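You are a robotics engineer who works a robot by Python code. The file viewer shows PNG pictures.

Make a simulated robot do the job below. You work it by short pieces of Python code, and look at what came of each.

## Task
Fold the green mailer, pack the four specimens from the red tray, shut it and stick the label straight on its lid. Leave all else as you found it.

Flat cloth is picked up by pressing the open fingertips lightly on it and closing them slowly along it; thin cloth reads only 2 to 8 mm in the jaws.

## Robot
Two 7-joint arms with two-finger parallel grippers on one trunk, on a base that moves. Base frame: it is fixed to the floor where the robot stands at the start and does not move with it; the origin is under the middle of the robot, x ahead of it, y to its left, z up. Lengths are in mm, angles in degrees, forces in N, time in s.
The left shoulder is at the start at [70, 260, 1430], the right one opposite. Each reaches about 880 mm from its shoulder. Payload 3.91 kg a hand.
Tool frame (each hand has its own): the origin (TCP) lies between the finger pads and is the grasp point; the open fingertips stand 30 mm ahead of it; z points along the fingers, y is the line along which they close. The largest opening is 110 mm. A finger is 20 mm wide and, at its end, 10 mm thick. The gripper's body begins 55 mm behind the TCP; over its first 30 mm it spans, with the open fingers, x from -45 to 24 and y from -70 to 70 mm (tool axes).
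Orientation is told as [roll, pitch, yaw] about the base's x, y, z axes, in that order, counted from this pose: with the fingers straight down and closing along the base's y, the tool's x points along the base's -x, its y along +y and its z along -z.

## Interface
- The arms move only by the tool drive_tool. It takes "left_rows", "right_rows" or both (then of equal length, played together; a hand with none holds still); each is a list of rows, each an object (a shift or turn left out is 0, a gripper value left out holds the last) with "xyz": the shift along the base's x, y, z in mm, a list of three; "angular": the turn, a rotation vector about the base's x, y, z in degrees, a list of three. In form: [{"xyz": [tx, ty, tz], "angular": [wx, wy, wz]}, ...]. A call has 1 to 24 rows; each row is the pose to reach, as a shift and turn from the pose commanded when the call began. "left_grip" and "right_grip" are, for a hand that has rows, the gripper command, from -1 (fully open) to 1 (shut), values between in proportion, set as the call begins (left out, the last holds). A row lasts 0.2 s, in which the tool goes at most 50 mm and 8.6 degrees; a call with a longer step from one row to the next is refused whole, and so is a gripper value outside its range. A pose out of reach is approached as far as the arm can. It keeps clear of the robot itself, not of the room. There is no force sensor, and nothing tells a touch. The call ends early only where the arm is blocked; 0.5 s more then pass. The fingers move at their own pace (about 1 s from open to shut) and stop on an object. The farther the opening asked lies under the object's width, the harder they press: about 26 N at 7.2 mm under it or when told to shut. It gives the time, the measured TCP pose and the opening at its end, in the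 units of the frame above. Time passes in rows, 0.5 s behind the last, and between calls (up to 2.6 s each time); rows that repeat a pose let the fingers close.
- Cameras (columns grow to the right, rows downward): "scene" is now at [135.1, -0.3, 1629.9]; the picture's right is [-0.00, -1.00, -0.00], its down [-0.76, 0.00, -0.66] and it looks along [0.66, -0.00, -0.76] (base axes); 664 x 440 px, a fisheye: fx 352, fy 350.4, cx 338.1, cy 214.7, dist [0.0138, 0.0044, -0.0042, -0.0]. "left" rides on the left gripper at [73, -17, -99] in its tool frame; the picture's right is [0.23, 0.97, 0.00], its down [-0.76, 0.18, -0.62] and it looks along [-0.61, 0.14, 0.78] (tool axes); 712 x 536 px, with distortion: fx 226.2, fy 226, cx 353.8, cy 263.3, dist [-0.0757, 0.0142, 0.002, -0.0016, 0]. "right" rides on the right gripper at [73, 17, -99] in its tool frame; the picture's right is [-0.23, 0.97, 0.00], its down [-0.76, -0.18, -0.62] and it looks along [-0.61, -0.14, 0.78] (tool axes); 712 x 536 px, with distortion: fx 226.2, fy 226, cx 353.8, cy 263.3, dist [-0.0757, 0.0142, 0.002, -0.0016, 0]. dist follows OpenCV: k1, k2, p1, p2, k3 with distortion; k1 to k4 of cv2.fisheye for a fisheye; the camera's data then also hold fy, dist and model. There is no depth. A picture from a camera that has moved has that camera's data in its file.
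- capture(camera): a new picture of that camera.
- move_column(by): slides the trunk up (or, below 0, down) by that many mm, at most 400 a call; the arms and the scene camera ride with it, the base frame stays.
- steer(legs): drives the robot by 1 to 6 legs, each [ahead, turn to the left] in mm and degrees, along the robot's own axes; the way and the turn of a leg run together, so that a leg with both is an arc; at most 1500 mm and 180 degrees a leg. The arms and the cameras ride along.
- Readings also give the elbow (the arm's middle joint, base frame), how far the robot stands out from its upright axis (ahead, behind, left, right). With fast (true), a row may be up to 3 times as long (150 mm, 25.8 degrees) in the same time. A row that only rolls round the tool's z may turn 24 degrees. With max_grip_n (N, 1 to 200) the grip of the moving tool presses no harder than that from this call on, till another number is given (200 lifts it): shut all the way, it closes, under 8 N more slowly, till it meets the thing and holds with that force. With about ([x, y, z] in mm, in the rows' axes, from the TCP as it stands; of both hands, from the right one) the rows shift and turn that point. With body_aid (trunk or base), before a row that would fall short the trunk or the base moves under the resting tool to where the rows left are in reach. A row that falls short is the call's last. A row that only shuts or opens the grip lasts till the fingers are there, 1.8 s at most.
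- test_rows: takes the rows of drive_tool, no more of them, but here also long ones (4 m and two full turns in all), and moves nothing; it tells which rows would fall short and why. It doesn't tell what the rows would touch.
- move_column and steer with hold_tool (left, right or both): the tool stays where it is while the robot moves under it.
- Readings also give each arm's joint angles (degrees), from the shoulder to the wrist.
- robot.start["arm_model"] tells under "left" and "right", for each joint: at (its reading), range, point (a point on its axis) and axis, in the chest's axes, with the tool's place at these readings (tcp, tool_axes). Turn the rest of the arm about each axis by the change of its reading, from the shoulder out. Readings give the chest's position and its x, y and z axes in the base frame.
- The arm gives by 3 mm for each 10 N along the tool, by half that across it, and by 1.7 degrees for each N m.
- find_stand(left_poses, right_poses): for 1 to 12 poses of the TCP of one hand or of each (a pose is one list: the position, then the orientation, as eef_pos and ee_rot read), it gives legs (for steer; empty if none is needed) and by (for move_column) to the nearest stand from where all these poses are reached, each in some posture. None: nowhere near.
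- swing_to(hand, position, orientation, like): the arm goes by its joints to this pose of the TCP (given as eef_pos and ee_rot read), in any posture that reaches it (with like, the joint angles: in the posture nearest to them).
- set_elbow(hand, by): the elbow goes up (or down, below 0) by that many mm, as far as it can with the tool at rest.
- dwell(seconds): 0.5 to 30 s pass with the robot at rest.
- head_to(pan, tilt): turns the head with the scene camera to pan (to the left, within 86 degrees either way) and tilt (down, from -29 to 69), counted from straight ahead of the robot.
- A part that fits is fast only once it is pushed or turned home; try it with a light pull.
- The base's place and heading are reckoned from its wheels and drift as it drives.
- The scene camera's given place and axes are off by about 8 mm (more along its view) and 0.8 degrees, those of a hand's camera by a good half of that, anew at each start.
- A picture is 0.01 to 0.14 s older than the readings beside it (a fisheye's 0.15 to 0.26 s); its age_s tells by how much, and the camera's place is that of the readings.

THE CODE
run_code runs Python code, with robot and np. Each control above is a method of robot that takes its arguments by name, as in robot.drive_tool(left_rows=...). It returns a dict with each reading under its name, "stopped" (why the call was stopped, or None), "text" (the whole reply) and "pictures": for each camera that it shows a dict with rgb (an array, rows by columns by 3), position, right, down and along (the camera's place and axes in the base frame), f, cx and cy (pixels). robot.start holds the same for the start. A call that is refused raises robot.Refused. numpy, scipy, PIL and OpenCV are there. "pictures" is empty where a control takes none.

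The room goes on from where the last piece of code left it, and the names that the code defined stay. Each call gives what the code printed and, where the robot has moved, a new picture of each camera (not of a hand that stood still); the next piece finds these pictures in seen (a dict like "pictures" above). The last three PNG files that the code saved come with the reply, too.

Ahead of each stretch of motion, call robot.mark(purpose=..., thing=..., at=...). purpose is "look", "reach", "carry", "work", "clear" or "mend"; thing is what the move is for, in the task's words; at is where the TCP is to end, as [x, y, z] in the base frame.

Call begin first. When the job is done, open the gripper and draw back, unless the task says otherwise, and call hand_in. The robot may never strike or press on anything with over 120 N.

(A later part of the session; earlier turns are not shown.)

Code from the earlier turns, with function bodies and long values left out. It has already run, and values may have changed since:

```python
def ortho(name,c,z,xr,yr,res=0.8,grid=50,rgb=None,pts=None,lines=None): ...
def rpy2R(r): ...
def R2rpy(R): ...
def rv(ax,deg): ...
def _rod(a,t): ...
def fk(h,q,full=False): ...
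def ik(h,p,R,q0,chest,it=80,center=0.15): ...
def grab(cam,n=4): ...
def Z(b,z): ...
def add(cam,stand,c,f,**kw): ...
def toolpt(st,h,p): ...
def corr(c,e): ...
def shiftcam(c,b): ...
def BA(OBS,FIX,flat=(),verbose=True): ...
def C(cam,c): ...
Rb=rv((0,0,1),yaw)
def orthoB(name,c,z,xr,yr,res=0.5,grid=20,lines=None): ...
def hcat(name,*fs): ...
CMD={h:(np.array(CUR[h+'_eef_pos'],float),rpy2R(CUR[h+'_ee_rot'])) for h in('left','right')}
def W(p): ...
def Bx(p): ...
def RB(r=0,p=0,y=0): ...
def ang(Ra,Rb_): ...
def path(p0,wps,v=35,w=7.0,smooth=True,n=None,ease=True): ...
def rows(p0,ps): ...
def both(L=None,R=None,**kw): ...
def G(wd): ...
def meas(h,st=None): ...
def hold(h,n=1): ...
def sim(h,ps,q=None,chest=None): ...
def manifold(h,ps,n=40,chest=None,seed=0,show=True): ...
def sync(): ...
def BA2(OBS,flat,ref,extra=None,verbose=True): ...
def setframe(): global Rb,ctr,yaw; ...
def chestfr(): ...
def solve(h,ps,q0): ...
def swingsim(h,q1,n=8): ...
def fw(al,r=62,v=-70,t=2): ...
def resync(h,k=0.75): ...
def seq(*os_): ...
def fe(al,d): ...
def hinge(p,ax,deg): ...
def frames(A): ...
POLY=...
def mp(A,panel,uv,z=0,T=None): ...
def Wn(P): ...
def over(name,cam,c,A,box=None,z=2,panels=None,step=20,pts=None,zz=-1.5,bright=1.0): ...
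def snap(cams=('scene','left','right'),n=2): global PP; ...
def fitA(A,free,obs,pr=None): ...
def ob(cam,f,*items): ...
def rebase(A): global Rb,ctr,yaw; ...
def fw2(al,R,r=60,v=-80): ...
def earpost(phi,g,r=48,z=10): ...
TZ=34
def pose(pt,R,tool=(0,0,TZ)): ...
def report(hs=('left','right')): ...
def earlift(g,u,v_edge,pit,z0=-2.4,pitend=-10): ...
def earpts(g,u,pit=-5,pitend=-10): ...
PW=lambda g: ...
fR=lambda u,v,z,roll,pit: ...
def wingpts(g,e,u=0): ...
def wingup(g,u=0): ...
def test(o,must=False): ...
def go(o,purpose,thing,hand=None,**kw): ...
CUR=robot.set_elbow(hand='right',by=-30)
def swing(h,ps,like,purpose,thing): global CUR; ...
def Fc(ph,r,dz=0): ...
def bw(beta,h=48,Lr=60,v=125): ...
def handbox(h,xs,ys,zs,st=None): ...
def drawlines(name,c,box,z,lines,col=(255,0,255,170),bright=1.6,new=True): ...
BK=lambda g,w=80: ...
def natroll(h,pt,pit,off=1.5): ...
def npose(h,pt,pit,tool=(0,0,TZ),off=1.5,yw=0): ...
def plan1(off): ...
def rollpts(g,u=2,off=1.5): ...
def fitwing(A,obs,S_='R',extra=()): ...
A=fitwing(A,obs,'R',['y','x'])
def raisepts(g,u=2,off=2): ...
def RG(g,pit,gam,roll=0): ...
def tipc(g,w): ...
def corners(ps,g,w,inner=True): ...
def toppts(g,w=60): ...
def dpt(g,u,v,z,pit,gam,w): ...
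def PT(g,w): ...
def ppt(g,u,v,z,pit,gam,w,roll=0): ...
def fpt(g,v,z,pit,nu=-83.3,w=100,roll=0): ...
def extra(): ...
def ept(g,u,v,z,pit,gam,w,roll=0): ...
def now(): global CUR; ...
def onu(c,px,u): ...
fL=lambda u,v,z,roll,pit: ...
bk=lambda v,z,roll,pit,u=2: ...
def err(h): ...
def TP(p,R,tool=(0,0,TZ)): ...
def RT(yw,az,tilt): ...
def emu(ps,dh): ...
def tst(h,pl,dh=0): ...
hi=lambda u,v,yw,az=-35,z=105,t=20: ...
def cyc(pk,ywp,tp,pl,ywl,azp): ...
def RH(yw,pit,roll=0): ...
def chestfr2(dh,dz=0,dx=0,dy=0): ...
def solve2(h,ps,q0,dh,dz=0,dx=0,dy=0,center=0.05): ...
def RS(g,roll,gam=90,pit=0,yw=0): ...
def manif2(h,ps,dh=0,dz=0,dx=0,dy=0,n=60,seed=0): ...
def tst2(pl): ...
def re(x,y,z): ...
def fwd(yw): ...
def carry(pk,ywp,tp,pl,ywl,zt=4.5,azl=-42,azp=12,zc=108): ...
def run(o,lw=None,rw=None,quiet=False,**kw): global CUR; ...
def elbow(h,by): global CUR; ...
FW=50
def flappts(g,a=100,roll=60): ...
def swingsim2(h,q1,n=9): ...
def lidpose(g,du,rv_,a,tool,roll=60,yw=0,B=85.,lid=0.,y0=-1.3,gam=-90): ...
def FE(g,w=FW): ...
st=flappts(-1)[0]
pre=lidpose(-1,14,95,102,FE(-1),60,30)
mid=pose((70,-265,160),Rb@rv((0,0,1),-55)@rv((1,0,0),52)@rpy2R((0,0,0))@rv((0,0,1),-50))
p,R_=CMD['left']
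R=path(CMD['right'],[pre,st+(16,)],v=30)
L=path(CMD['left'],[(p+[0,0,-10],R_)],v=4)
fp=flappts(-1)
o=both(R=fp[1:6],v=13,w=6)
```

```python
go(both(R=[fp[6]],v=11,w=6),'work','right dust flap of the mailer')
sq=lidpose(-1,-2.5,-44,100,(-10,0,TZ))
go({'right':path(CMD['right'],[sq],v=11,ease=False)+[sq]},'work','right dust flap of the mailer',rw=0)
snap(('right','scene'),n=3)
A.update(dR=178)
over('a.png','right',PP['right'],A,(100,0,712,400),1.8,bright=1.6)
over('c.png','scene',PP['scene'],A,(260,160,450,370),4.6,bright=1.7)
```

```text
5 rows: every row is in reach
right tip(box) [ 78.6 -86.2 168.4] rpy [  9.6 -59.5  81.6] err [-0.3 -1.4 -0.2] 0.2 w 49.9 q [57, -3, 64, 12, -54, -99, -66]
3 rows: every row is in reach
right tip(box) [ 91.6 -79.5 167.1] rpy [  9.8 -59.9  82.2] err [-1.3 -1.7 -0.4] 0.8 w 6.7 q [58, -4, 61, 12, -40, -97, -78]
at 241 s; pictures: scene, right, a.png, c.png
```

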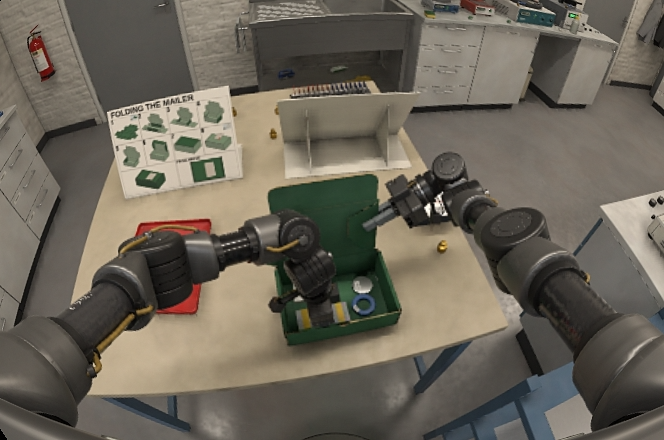

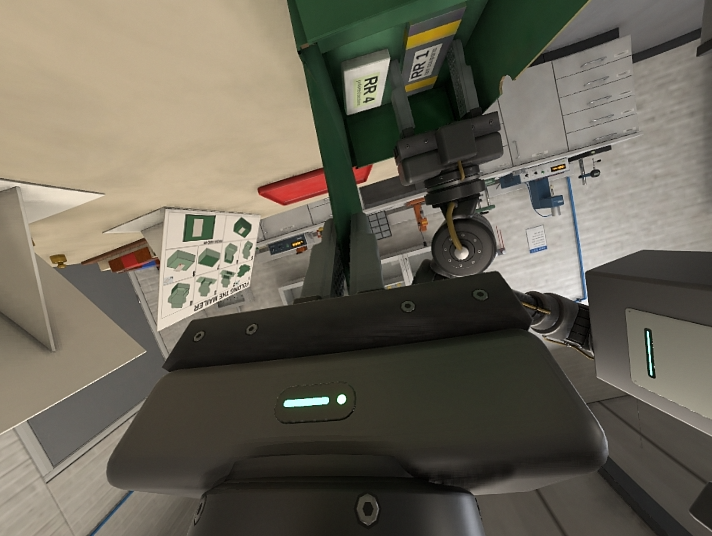

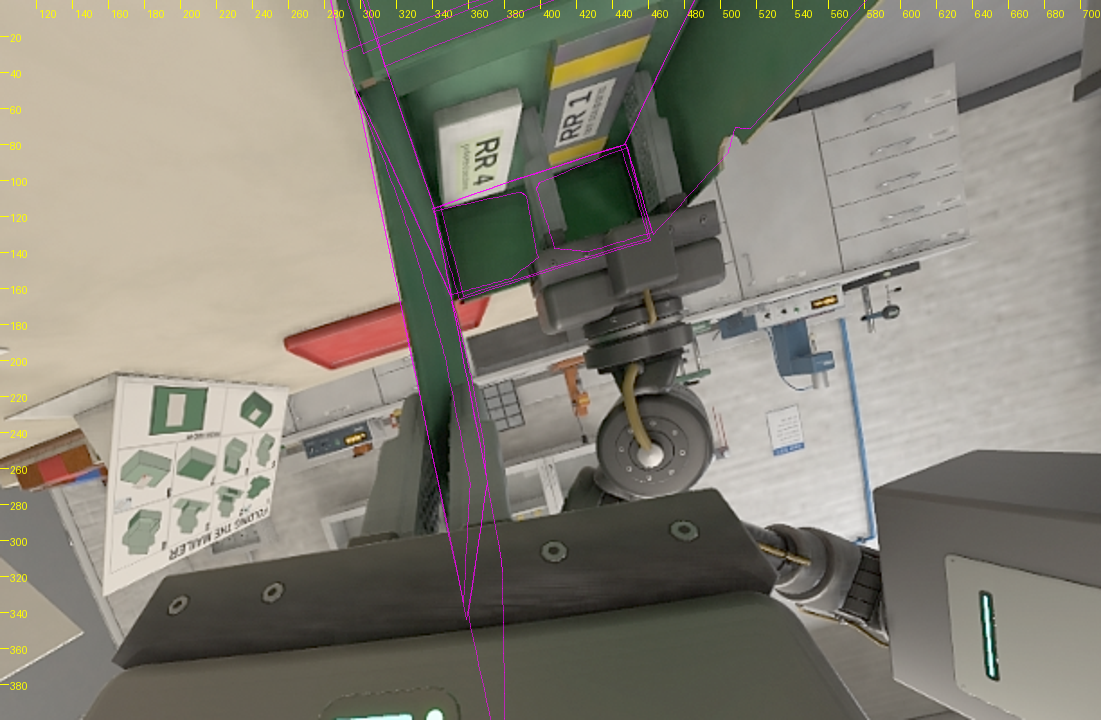

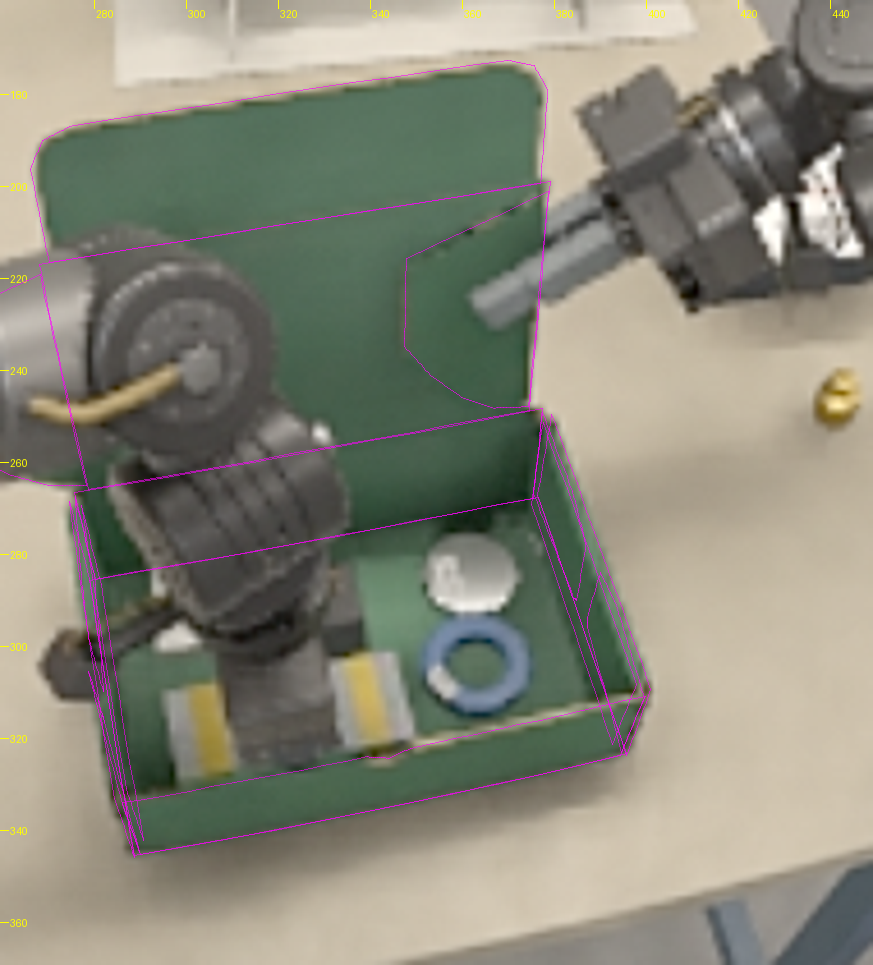

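```python
def SO(g,roll,yw=0,pit=0,gam=-90): return Rb@rv((0,1,0),pit)@rv((0,0,1),g*yw)@rv((1,0,0),-g*roll)@rpy2R((0,0,0))@rv((0,0,1),-g*gam)
print(ang(SO(1,5),CMD['left'][1]))
fpL=flappts(1)
preL=lidpose(1,12,92,102,FE(1),60,26)
wps=[pose((-28.5,36,30),SO(1,7))+(18,),pose((-26,44,94),SO(1,22,0,-4))+(34,),pose((-12,125,130),SO(1,45,8,-4)),pose((35,215,158),SO(1,57,20,0)),preL+(30,),fpL[0]+(16,)]
R=path(CMD['left'],wps,v=42)
for q in R: print(Bx(q[0]+q[1]@[0,0,TZ]).round(0),Bx(q[0]+q[1]@[0,40,TZ]).round(0),Bx(q[0]+q[1]@[73,-17,-99]).round(0))
test({'left':R});test({'left':R+path(R[-1],fpL[1:],v=13,w=6)});sim('left',R+path(R[-1],fpL[1:],v=13,w=6))
```

```text
0.2507271514621019
[-29.  36.   1.] [11. 36.  1.] [-46. 121. 127.]
[-29.  36.  19.] [11. 36. 19.] [-45. 123. 143.]
[-28.  35.  41.] [12. 35. 42.] [-46. 130. 159.]
[-27.  38.  73.] [13. 38. 75.] [-48. 146. 179.]
[-26.  45.  96.] [14. 45. 98.] [-50. 164. 189.]
[-24.  60. 107.] [ 16.  61. 110.] [-52. 187. 186.]
[-20.  83. 116.] [ 20.  86. 119.] [-53. 218. 180.]
[-15. 111. 125.] [ 25. 116. 128.] [-53. 251. 173.]
[ -7. 142. 135.] [ 32. 149. 138.] [-52. 284. 170.]
[ 11. 185. 148.] [ 49. 195. 149.] [-45. 325. 171.]
[ 33. 214. 157.] [ 70. 227. 157.] [-34. 351. 170.]
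[ 60. 220. 161.] [ 97. 235. 160.] [-11. 355. 172.]
[ 97. 224. 164.] [133. 240. 162.] [ 22. 357. 174.]
[128. 226. 165.] [164. 243. 163.] [ 49. 356. 176.]
[139. 225. 166.] [175. 242. 162.] [ 59. 354. 176.]
[142. 213. 165.] [178. 230. 162.] [ 65. 345. 175.]
[143. 194. 164.] [179. 209. 161.] [ 69. 327. 174.]
[142. 182. 163.] [179. 197. 160.] [ 70. 316. 173.]
18 rows: every row is in reach
30 rows: every row is in reach
left end q [ 52.  38. -69.  81. -40.  18.  47.] min margin 14 max err 0.0
at 241 s; pictures: scene
```

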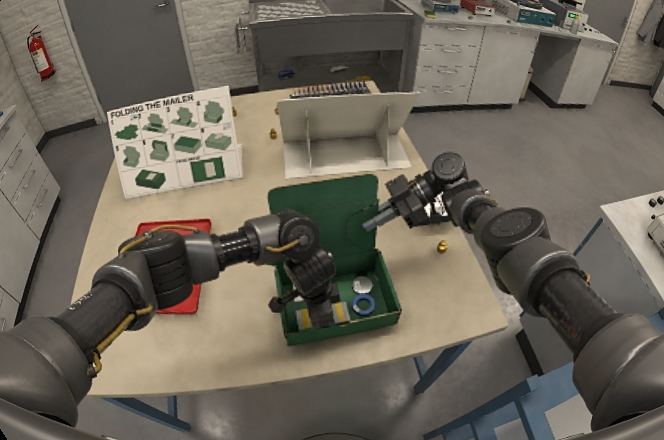

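```python
go({'left':R[:6]},'clear','mailer')
go({'left':R[6:]},'reach','left dust flap of the mailer',lw=FW)
snap(('left','scene'),n=3);PL_=PP['left']
over('a.png','left',PP['left'],A,(0,0,612,400),1.8,bright=1.6)
over('c.png','scene',PP['scene'],A,(220,160,450,370),4.6,bright=1.7)
```

```text
6 rows: every row is in reach
left tip(box) [-23.   59.4 106.8] rpy [  5.1 -29.3 -90.2] err [ 0.6 -0.2 -0.3] 0.2 w 57.5 q [50, 29, -73, 103, -59, -30, 64]
12 rows: every row is in reach
left tip(box) [143.5 181.3 161.4] rpy [ -8.7 -58.  -60.4] err [ 1.3 -0.6 -1.8] 0.3 w 49.9 q [42, 47, -59, 85, -32, 7, 54]
at 246 s; pictures: scene, left, a.png, c.png
```

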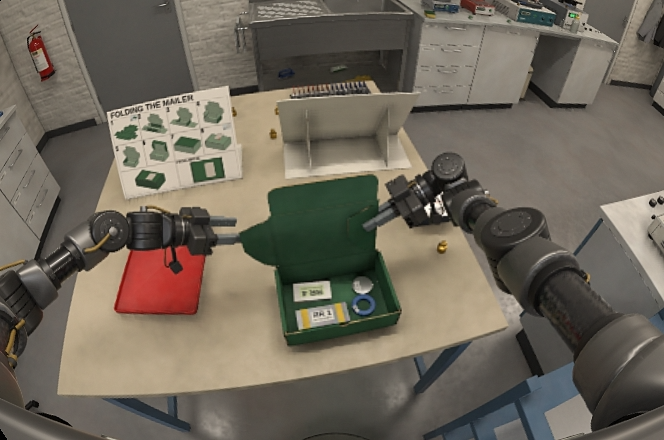

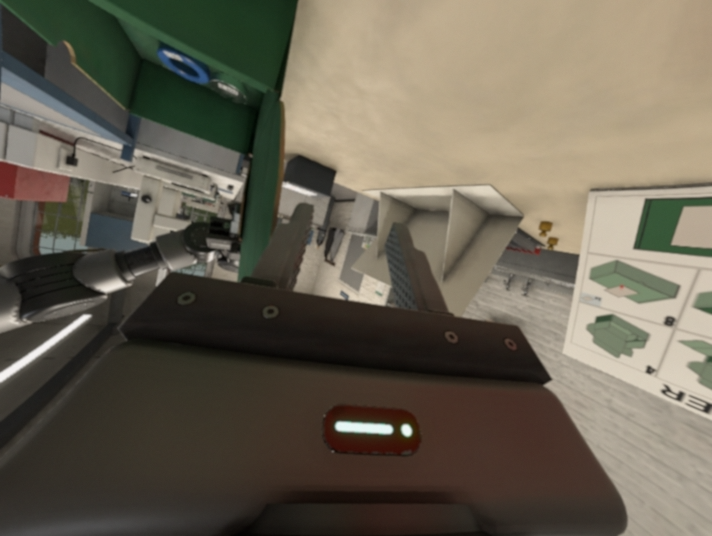

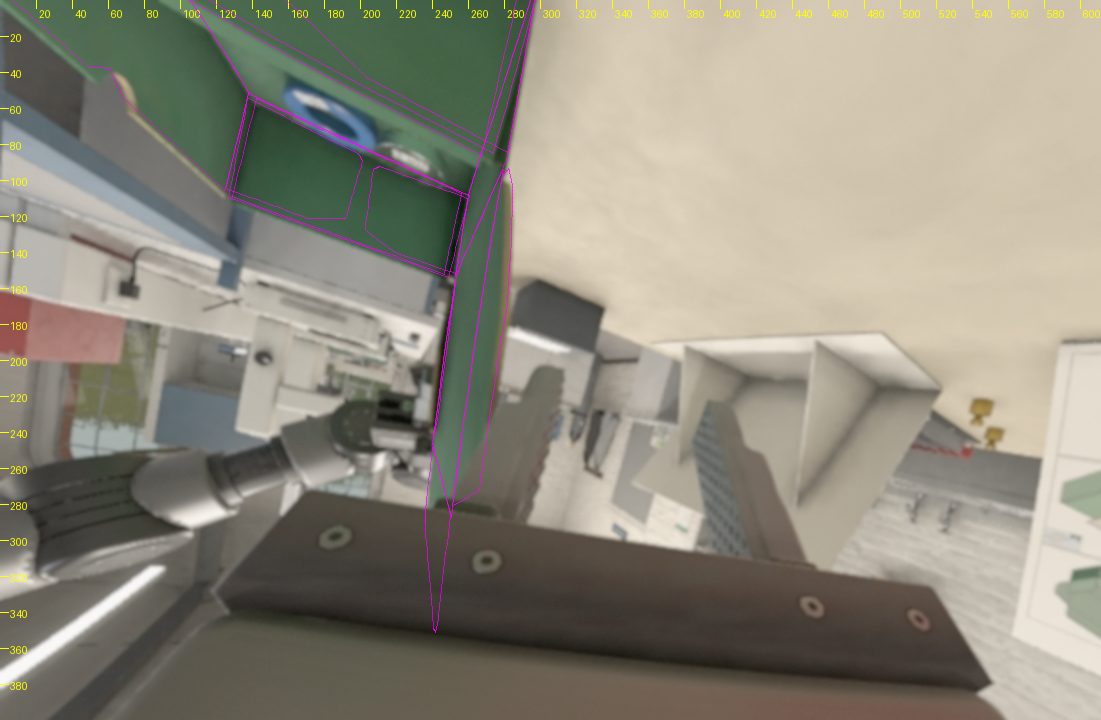

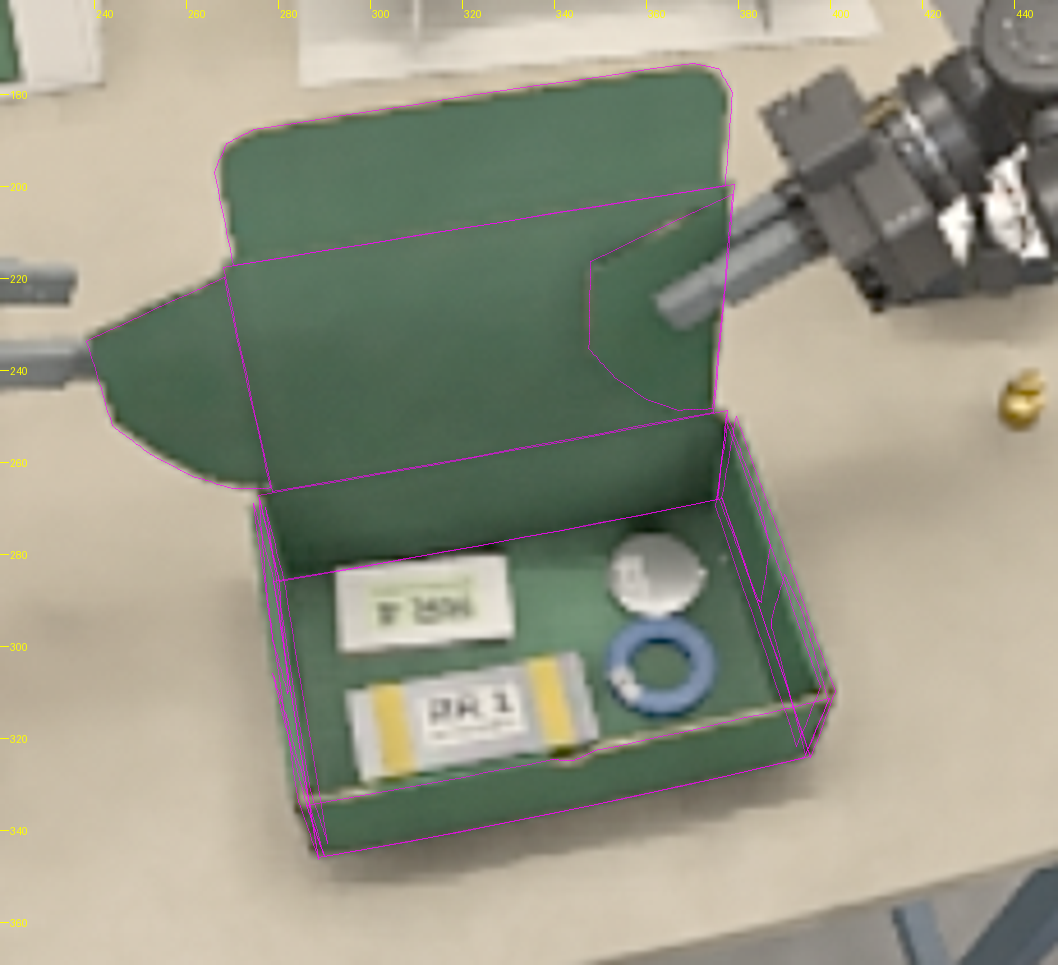

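```python
import inspect
print(A)
print(TZ,FW)
for p in fpL: print(np.round(Bx(p[0]),1), len(p))
```

```text
{'F': 88, 'B': 85, 'lid': 0, 'tuck': 0, 'eFL': 85, 'eFR': 87.1, 'eBL': 87, 'eBR': 89.5, 'oL': 90, 'oR': 90, 'sL': 83, 'sR': 82, 'iL': 97, 'iR': 98, 'dL': 0, 'dR': 178, 'x': 0, 'y': -1.3, 'yaw': 0, 'z': 0}
34 50
[132.7 209.2 181. ] 2
[104.8 208.2 183.5] 2
[ 90.4 199.5 184.7] 2
[ 80.2 183.5 185.6] 2
[ 77.2 163.2 185.9] 2
[ 77.8 147.  185.8] 2
[ 80.3 111.6 185.6] 2
at 246 s; pictures: none, as the robot has not moved
```

```python
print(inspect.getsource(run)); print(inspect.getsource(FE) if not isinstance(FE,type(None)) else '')
go(both(L=fpL[1:6],v=13,w=6),'work','left dust flap of the mailer')
print(err('left'),err('right'))
snap()
A2=dict(A);A2['dL']=90
over('a.png','scene',PP['scene'],A2,(200,60,480,340),3)
over('b.png','left',PP['left'],A2,None,1)
```

```text
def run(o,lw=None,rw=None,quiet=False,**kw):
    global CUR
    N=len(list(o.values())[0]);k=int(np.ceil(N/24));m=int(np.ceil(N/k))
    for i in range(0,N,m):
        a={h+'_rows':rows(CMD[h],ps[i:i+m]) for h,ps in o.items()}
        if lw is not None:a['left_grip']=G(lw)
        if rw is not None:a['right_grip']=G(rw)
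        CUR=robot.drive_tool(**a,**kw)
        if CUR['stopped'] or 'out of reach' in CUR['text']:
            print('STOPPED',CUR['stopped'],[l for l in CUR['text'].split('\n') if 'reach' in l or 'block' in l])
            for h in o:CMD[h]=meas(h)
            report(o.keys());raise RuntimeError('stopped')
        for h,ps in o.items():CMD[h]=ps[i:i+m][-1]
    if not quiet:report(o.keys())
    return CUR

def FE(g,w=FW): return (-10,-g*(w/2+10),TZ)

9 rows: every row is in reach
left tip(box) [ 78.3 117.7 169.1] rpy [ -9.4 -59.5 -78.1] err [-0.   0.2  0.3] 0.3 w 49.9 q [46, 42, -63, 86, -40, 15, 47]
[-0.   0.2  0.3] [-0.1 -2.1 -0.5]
at 248 s; pictures: scene, left, a.png, b.png
```

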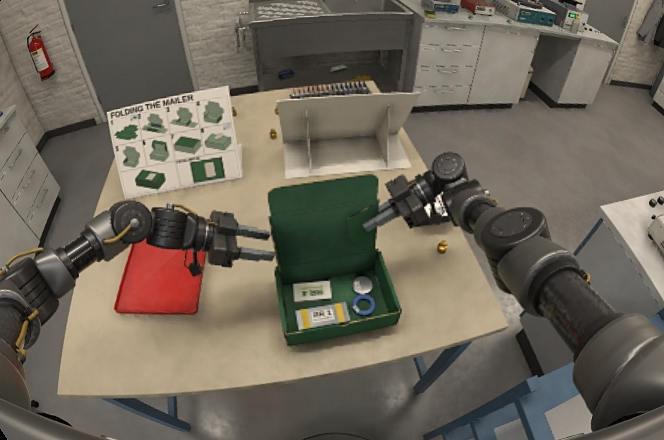

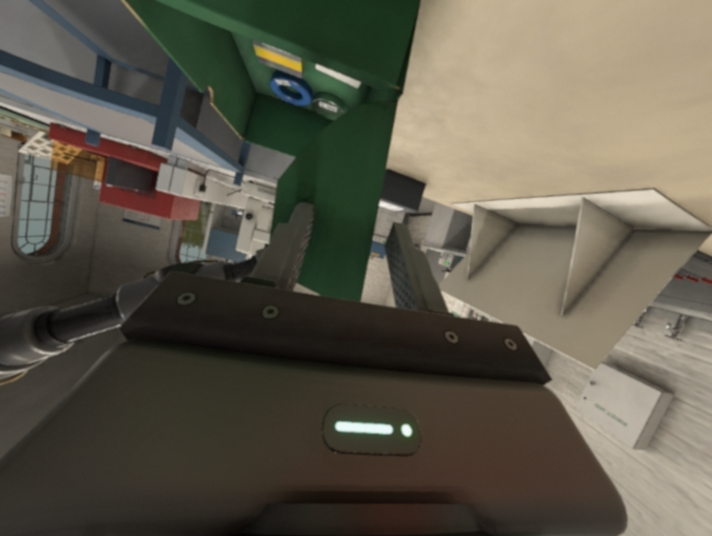

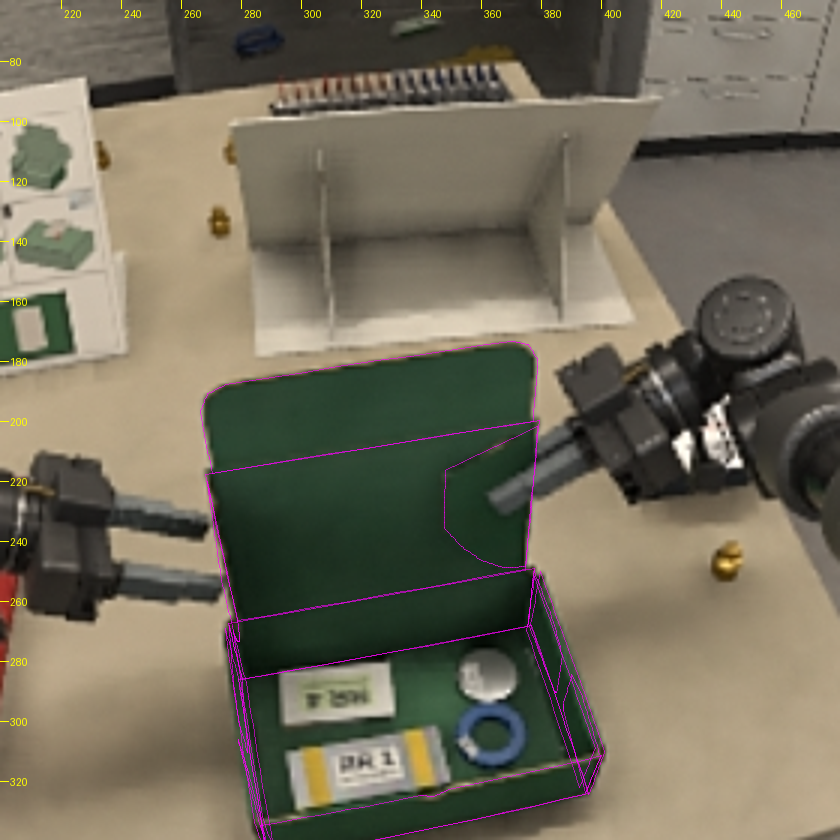

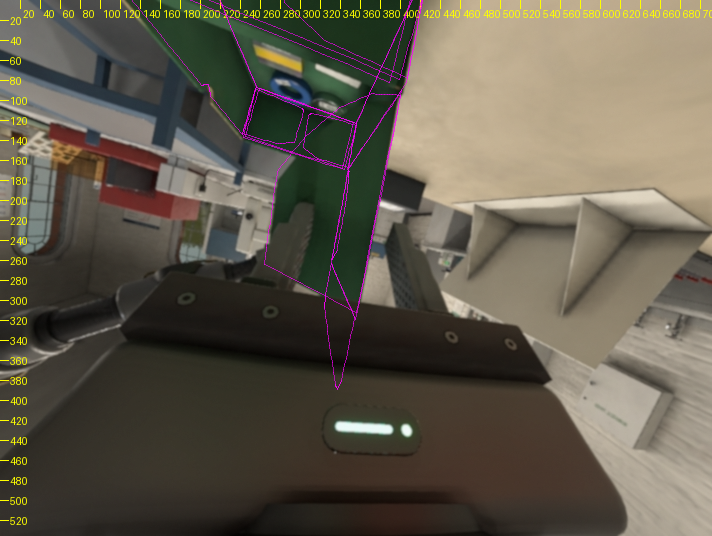

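```python
go(both(L=[fpL[6]],v=11,w=6),'work','left dust flap of the mailer')
print(err('left'),err('right'))
snap()
A2=dict(A);A2['dL']=130
over('a.png','scene',PP['scene'],A2,(200,130,420,340),4,bright=1.4)
over('b.png','left',PP['left'],A2,(150,0,550,330),2,bright=1.4)
```

```text
5 rows: every row is in reach
left tip(box) [ 80.5  82.1 167.8] rpy [ -9.8 -60.1 -81.7] err [ 1.7 -0.  -1.1] 0.5 w 50.0 q [50, 37, -65, 80, -43, 17, 44]
[ 1.7 -0.  -1.1] [-0.3 -2.1 -0.5]
at 250 s; pictures: scene, left, a.png, b.png
```

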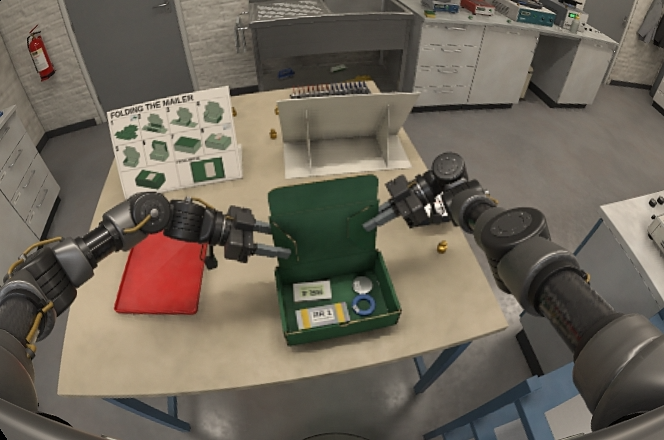

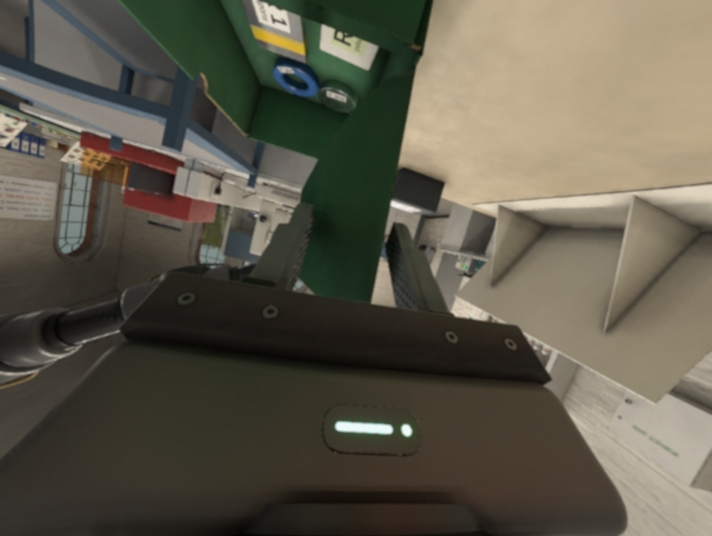

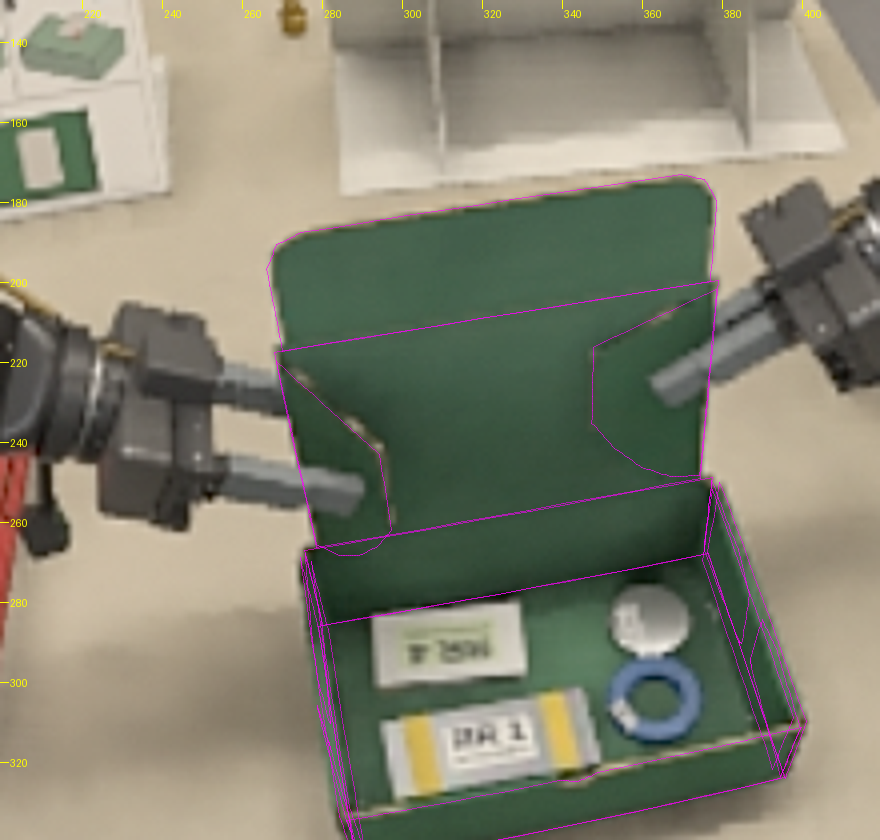

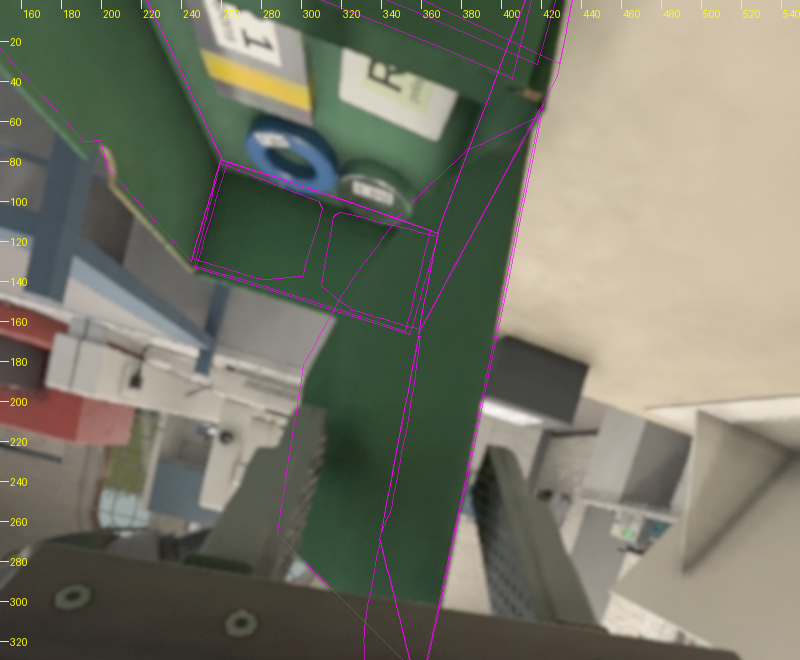

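```python
sq=lidpose(1,-2.5,-44,100,(-10,0,TZ))
go({'left':path(CMD['left'],[sq],v=11,ease=False)+[sq]},'work','left dust flap of the mailer',lw=0)
print(err('left'),err('right'))
snap()
A['dL']=178
over('a.png','scene',PP['scene'],A,(200,130,420,340),4,bright=1.4)
```

```text
3 rows: every row is in reach
left tip(box) [ 93.8  76.  165.9] rpy [-10.5 -60.2 -81.8] err [ 1.1  0.9 -1.8] 1.1 w 7.3 q [52, 35, -66, 74, -44, 20, 42]
[ 1.1  0.9 -1.8] [ 2.  -1.8  1.1]
at 251 s; pictures: scene, left, a.png
```

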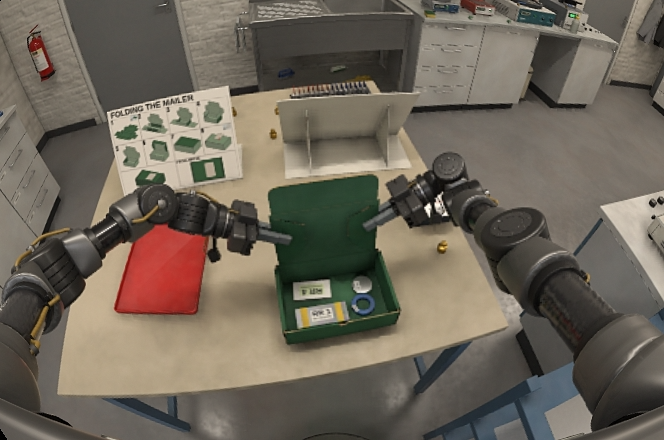

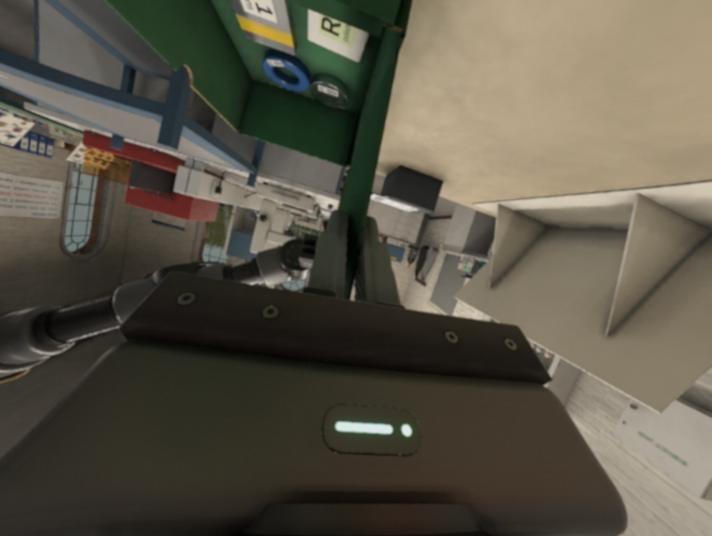

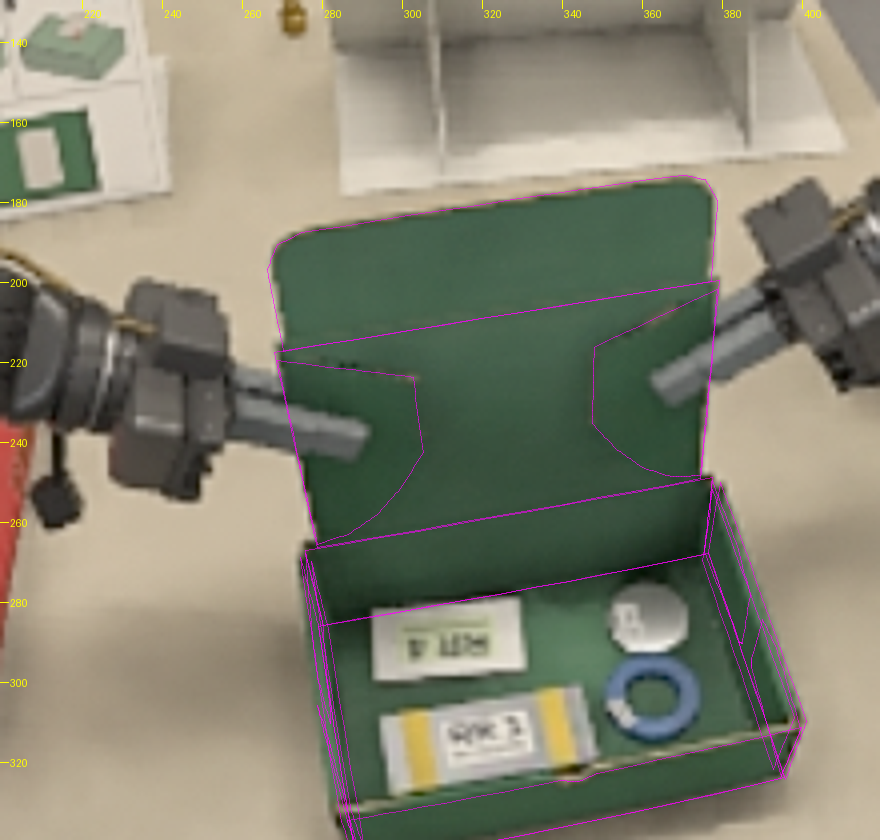

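```python
print(POLY['dL'],POLY['tuck'],POLY['F'])
TIPC=np.array([(sx*10,sy*10,TZ) for sx in(-1,1) for sy in(-1,1)],float)
def tuckfr(phi,th,B=85):
    a=dict(A,lid=phi,tuck=th,B=B);T=frames(a)['tuck']
    o=(T@np.array([318,0,-3,1.]))[:3];return o,T[:3,0],T[:3,1],-T[:3,2]   # origin on outer face, along, v, outer normal
def rollpath(st,r0,v0):
    "st: list of (phi,theta,Rworld); sticking contact of the tip's corner"
    out=[];prev=None
    for phi,th,R in st:
        o,e,ev,n=tuckfr(phi,th);Rl=Rb.T@R;Cn=TIPC@Rl.T;k=int(np.argmin(Cn@n+1e-3*Cn[:,2]))
        if prev is None: r,v=r0,v0
        else: r,v=prev[k]
        p=o+r*e+v*ev-Cn[k]
        prev=[((p+c-o)@e,(p+c-o)@ev) for c in Cn]
        out.append(((W(p),R),k,r,v,phi,th))
    return out
st=[(0,th,SO(1,52,0)) for th in np.arange(0,107,4.)]
st+=[(ph,104+5*min(1,ph/30),SO(1,52-4*ph/76,52*min(1,ph/66))) for ph in np.arange(2,79,2.)]
rp=rollpath(st,36,38)
for x in rp[::3]+[rp[-1]]:
    o,e,ev,n=tuckfr(x[4],x[5]);p,R=x[0];Rl=Rb.T@R;Cn=Bx(p)+TIPC@Rl.T
    print(x[1],round(x[2]),round(x[3]),x[4],round(x[5]),'tipc',np.round(Cn.mean(0)),'low',round(Cn[:,2].min()),'tucktip',np.round((o+73*e)[[0,2]]))
```

```text
[(162, 116), (167, 135), (181, 153), (203, 170), (228, 183.5), (287, 183), (312, 116)] [(318, -111), (372, -111), (386, -104), (391, -92), (391, 92), (386, 104), (372, 111), (318, 111)] [(-81, -123), (-157, -123), (-157, -10), (-150, 0), (-157, 10), (-157, 123), (-81, 123)]
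0 36 38 0 0 tipc [116.  43. 262.] low 255 tucktip [110. 307.]
2 20 50 0 12 tipc [111.  43. 263.] low 255 tucktip [ 94. 307.]
2 20 50 0 24 tipc [106.  43. 262.] low 254 tucktip [ 79. 304.]
2 20 50 0 36 tipc [103.  43. 261.] low 253 tucktip [ 65. 298.]
2 20 50 0 48 tipc [ 99.  43. 258.] low 250 tucktip [ 53. 289.]
2 20 50 0 60 tipc [ 96.  43. 255.] low 247 tucktip [ 43. 278.]
2 20 50 0 72 tipc [ 94.  43. 252.] low 244 tucktip [ 35. 265.]
2 20 50 0 84 tipc [ 92.  43. 248.] low 240 tucktip [ 30. 250.]
3 0 50 0 96 tipc [ 91.  43. 244.] low 236 tucktip [ 29. 235.]
3 0 50 2.0 104 tipc [ 86.  43. 244.] low 236 tucktip [ 24. 222.]
3 0 50 8.0 105 tipc [ 69.  42. 244.] low 236 tucktip [ 10. 213.]
3 0 50 14.0 106 tipc [ 53.  41. 242.] low 234 tucktip [ -4. 203.]
3 0 50 20.0 107 tipc [ 38.  40. 239.] low 231 tucktip [-16. 192.]
3 0 50 26.0 108 tipc [ 23.  40. 233.] low 226 tucktip [-27. 180.]
3 0 50 32.0 109 tipc [  8.  39. 226.] low 219 tucktip [-36. 166.]
3 0 50 38.0 109 tipc [ -6.  38. 218.] low 210 tucktip [-45. 153.]
3 0 50 44.0 109 tipc [-18.  38. 208.] low 200 tucktip [-52. 139.]
1 -17 40 50.0 109 tipc [-30.  37. 197.] low 189 tucktip [-58. 124.]
1 -17 40 56.0 109 tipc [-43.  36. 185.] low 178 tucktip [-62. 108.]
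1 -17 40 62.0 109 tipc [-54.  36. 172.] low 165 tucktip [-65.  92.]
1 -17 40 68.0 109 tipc [-64.  35. 158.] low 150 tucktip [-66.  76.]
1 -17 40 74.0 109 tipc [-73.  35. 143.] low 135 tucktip [-65.  60.]
1 -17 40 78.0 109 tipc [-78.  35. 132.] low 125 tucktip [-63.  50.]
at 251 s; pictures: none, as the robot has not moved
```

```python
TW=58.
def fcor(w,s): return np.array([(sx*10,s*(w/2+t),TZ) for sx in(-1,1) for t in(0,10)],float)
def lidfr(phi,B=85):
    T=frames(dict(A,lid=phi,B=B))['lid'];return (T@np.array([159,0,-3,1.]))[:3],T[:3,0],T[:3,1],-T[:3,2]
def tuckpose(phi,th,rc,vc,pit,roll=45,w=TW,gap=0,B=85):
    R=SO(1,roll,0,pit);Rl=Rb.T@R;o,e,ev,n=tuckfr(phi,th,B);Cn=fcor(w,-1)@Rl.T;m=Cn.mean(0)
    p=o+rc*e+vc*ev-m;p=p+n*(gap-((p+Cn-o)@n).min())
    return (W(p),R)
def tinfo(ps,phi,th,w=TW,B=85):
    p=Bx(ps[0]);Rl=Rb.T@ps[1];o,e,ev,n=tuckfr(phi,th,B);N_=p+fcor(w,-1)@Rl.T;F_=p+fcor(w,1)@Rl.T
    k=np.argmin((N_-o)@n);ol,el,_,nl=lidfr(phi,B);j=np.argmin((F_-ol)@nl-1e-3*(F_-ol)@el*0)
    return dict(r=round((N_[k]-o)@e),gap=round((N_[k]-o)@n,1),far_gap=round((F_[j]-ol)@nl,1),far_a=(round(((F_-ol)@el).min()),round(((F_-ol)@el).max())),nearlow=np.round(N_[np.argmin(N_[:,2])]),tip=np.round((o+73*e)[[0,2]]))
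for th in [0,15,30,45,60,75,90,100,108]:
    ps=tuckpose(0,th,50-4*th/108,35,5+20*th/108);print(th,np.round(Bx(ps[0])),tinfo(ps,0,th))
for ph in [0,20,40,60,68,72,76,80]:
    ps=tuckpose(ph,108,46,35,25-ph);print(ph,np.round(Bx(ps[0])),tinfo(ps,ph,108))
```

```text
0 [148.  58. 305.] {'r': 57, 'gap': np.float64(0.0), 'far_gap': np.float64(68.0), 'far_a': (202, 216), 'nearlow': array([117.,  41., 276.]), 'tip': array([110., 307.])}
15 [138.  58. 304.] {'r': 44, 'gap': np.float64(-0.0), 'far_gap': np.float64(56.4), 'far_a': (198, 213), 'nearlow': array([105.,  41., 277.]), 'tip': array([ 90., 307.])}
30 [128.  58. 300.] {'r': 46, 'gap': np.float64(-0.0), 'far_gap': np.float64(44.5), 'far_a': (192, 207), 'nearlow': array([ 93.,  41., 275.]), 'tip': array([ 72., 301.])}
45 [117.  58. 294.] {'r': 48, 'gap': np.float64(-0.0), 'far_gap': np.float64(32.8), 'far_a': (183, 198), 'nearlow': array([ 82.,  41., 270.]), 'tip': array([ 56., 291.])}
60 [107.  58. 284.] {'r': 50, 'gap': np.float64(-0.0), 'far_gap': np.float64(22.5), 'far_a': (170, 186), 'nearlow': array([ 71.,  41., 262.]), 'tip': array([ 43., 278.])}
75 [100.  58. 271.] {'r': 52, 'gap': np.float64(-0.0), 'far_gap': np.float64(14.6), 'far_a': (155, 171), 'nearlow': array([ 63.,  41., 251.]), 'tip': array([ 34., 261.])}
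90 [ 96.  58. 258.] {'r': 44, 'gap': np.float64(-0.0), 'far_gap': np.float64(10.2), 'far_a': (141, 157), 'nearlow': array([ 58.,  41., 240.]), 'tip': array([ 29., 242.])}
100 [ 95.  58. 249.] {'r': 45, 'gap': np.float64(-0.0), 'far_gap': np.float64(8.6), 'far_a': (131, 148), 'nearlow': array([ 56.,  41., 232.]), 'tip': array([ 29., 230.])}
108 [ 96.  58. 242.] {'r': 46, 'gap': np.float64(-0.0), 'far_gap': np.float64(8.4), 'far_a': (123, 140), 'nearlow': array([ 56.,  41., 226.]), 'tip': array([ 30., 220.])}
0 [ 96.  58. 242.] {'r': 46, 'gap': np.float64(-0.0), 'far_gap': np.float64(8.4), 'far_a': (123, 140), 'nearlow': array([ 56.,  41., 226.]), 'tip': array([ 30., 220.])}
20 [ 39.  58. 234.] {'r': 46, 'gap': np.float64(-0.0), 'far_gap': np.float64(8.4), 'far_a': (123, 140), 'nearlow': array([  7.,  41., 206.]), 'tip': array([-15., 191.])}
40 [-13.  58. 208.] {'r': 46, 'gap': np.float64(-0.0), 'far_gap': np.float64(8.4), 'far_a': (123, 140), 'nearlow': array([-42.,  41., 168.]), 'tip': array([-49., 149.])}
60 [-52.  58. 166.] {'r': 46, 'gap': np.float64(-0.0), 'far_gap': np.float64(8.4), 'far_a': (123, 140), 'nearlow': array([-66.,  41., 118.]), 'tip': array([-65.,  98.])}
68 [-63.  58. 145.] {'r': 46, 'gap': np.float64(-0.0), 'far_gap': np.float64(8.4), 'far_a': (123, 140), 'nearlow': array([-70.,  41.,  96.]), 'tip': array([-67.,  77.])}
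72 [-67.  58. 135.] {'r': 46, 'gap': np.float64(-0.0), 'far_gap': np.float64(8.4), 'far_a': (123, 140), 'nearlow': array([-71.,  41.,  85.]), 'tip': array([-66.,  66.])}
76 [-71.  58. 124.] {'r': 46, 'gap': np.float64(-0.0), 'far_gap': np.float64(8.4), 'far_a': (123, 140), 'nearlow': array([-71.,  41.,  74.]), 'tip': array([-65.,  55.])}
80 [-74.  58. 113.] {'r': 46, 'gap': np.float64(-0.0), 'far_gap': np.float64(8.4), 'far_a': (123, 140), 'nearlow': array([-71.,  41.,  63.]), 'tip': array([-63.,  44.])}
at 251 s; pictures: none, as the robot has not moved
```

```python
TW=53.
def tp(phi,th,rc,pit,gap=0,B=85): return tuckpose(phi,th,rc,35,pit,45,TW,gap,B)
t0=tp(0,0,48,5,gap=5)
app=[fpL[6]+(11,),fpL[5]+(18,),pose((84,141,186),SO(1,57,0,5))+(25,),pose((140,138,262),SO(1,49,0,5)),pose((153,105,283),SO(1,45,0,5)),t0]
oA={'left':path(CMD['left'],app,v=33,w=6)}
fold=[tp(0,th,48-7*th/108,5+20*th/108) for th in [0,15,30,45,60,75,90,100,108]]
oF={'left':path(t0,fold,v=12,w=5)}
low=[tp(ph,108,41,25-ph) for ph in np.arange(0,77,4.)]
print(tinfo(fold[-1],0,108,TW),tinfo(low[-1],76,108,TW))
print(len(oA['left']),len(oF['left']))
test(oA);test(seq(oA,oF));test(seq(oA,oF,{'left':low}))
q=CUR['left']['joints'] if 'left' in CUR and isinstance(CUR['left'],dict) and 'joints' in CUR['left'] else None
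print([k for k in CUR.keys()])
for p in oA['left']:
    Rl=Rb.T@p[1];N_=Bx(p[0])+fcor(TW,-1)@Rl.T;F_=Bx(p[0])+fcor(TW,1)@Rl.T
    print(np.round([N_[:,0].min(),N_[:,0].max(),N_[:,1].min(),N_[:,2].mean(),F_[:,0].min()]))
```

```text
{'r': 41, 'gap': np.float64(-0.0), 'far_gap': np.float64(8.5), 'far_a': (126, 143), 'nearlow': array([ 61.,  41., 227.]), 'tip': array([ 30., 220.])} {'r': 41, 'gap': np.float64(-0.0), 'far_gap': np.float64(8.5), 'far_a': (126, 143), 'nearlow': array([-71.,  41.,  79.]), 'tip': array([-65.,  55.])}
13 9
13 rows: every row is in reach
22 rows: every row is in reach
42 rows: every row is in reach
['stopped', 'text', 'time', 'left_eef_pos', 'left_ee_rot', 'left_width', 'left_joint angles', 'left_elbow', 'right_eef_pos', 'right_ee_rot', 'right_width', 'right_joint angles', 'right_elbow', "left joints allow a turn about the tool's z of", 'trunk travel left (down, up)', 'robot x, y, heading', 'stands out', 'chest position', 'chest axes', 'head pan, tilt', 'pictures']
[ 50.  62.  71. 171. 113.]
[ 42.  53.  77. 171. 105.]
[ 40.  52.  88. 171. 103.]
[ 41.  53. 107. 171. 103.]
[ 44.  55. 129. 179. 106.]
[ 52.  63. 135. 198. 115.]
[ 70.  82. 135. 223. 133.]
[ 91. 102. 133. 249. 154.]
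[106. 118. 129. 270. 169.]
[116. 127. 102. 285. 179.]
[115. 126.  74. 286. 178.]
[113. 124.  43. 284. 176.]
[112. 123.  27. 281. 174.]
at 251 s; pictures: scene
```

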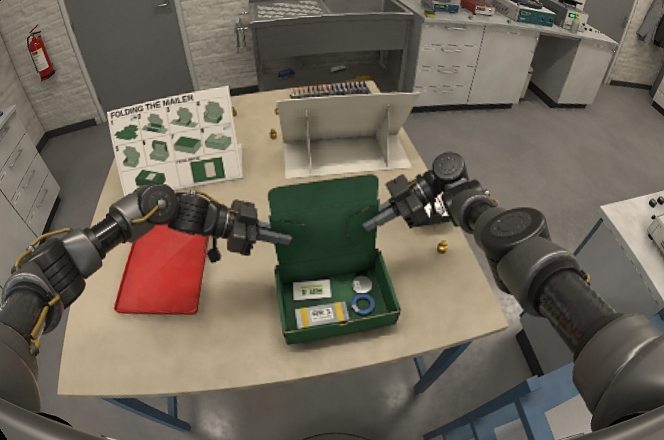

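```python
t0=tp(0,0,48,5,gap=6)
app=[lidpose(1,-6,-10,102,(-10,0,TZ),58)+(20,),pose((96,143,190),SO(1,56,0,5))+(25,),pose((147,140,264),SO(1,49,0,5)),pose((156,106,284),SO(1,45,0,5)),t0]
oA=seq(hold('left',1),{'left':path(CMD['left'],app,v=33,w=6)})
for p in oA['left']:
    Rl=Rb.T@p[1];N_=Bx(p[0])+fcor(TW,-1)@Rl.T;F_=Bx(p[0])+fcor(TW,1)@Rl.T
    print(np.round([N_[:,0].min(),N_[:,0].max(),N_[:,1].min(),N_[:,2].mean(),F_[:,0].min()]))
go(oA,'reach','tuck flap of the mailer',lw=TW)
print(err('left'),err('right'))
snap()
A['dL']=88
over('a.png','scene',PP['scene'],A,(200,130,420,340),4,bright=1.4)
over('b.png','left',PP['left'],A,(100,0,600,330),2,bright=1.4)
```

```text
[ 56.  68.  70. 170. 119.]
[ 54.  66.  80. 170. 117.]
[ 53.  64.  99. 172. 115.]
[ 55.  66. 122. 179. 118.]
[ 59.  71. 137. 194. 122.]
[ 74.  85. 137. 218. 137.]
[ 96. 107. 135. 246. 159.]
[112. 123. 132. 270. 174.]
[119. 130. 105. 286. 182.]
[118. 129.  76. 287. 181.]
[115. 126.  44. 284. 178.]
[113. 124.  27. 281. 175.]
12 rows: every row is in reach
left tip(box) [149.8  31.8 276.6] rpy [ -7.1 -45.1 -84.8] err [ 0.  -1.7 -2.1] 0.4 w 53.2 q [74, 25, -71, 68, -62, 13, 55]
[ 0.  -1.7 -2.1] [ 2.  -1.8  1.1]
at 255 s; pictures: scene, left, a.png, b.png
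```

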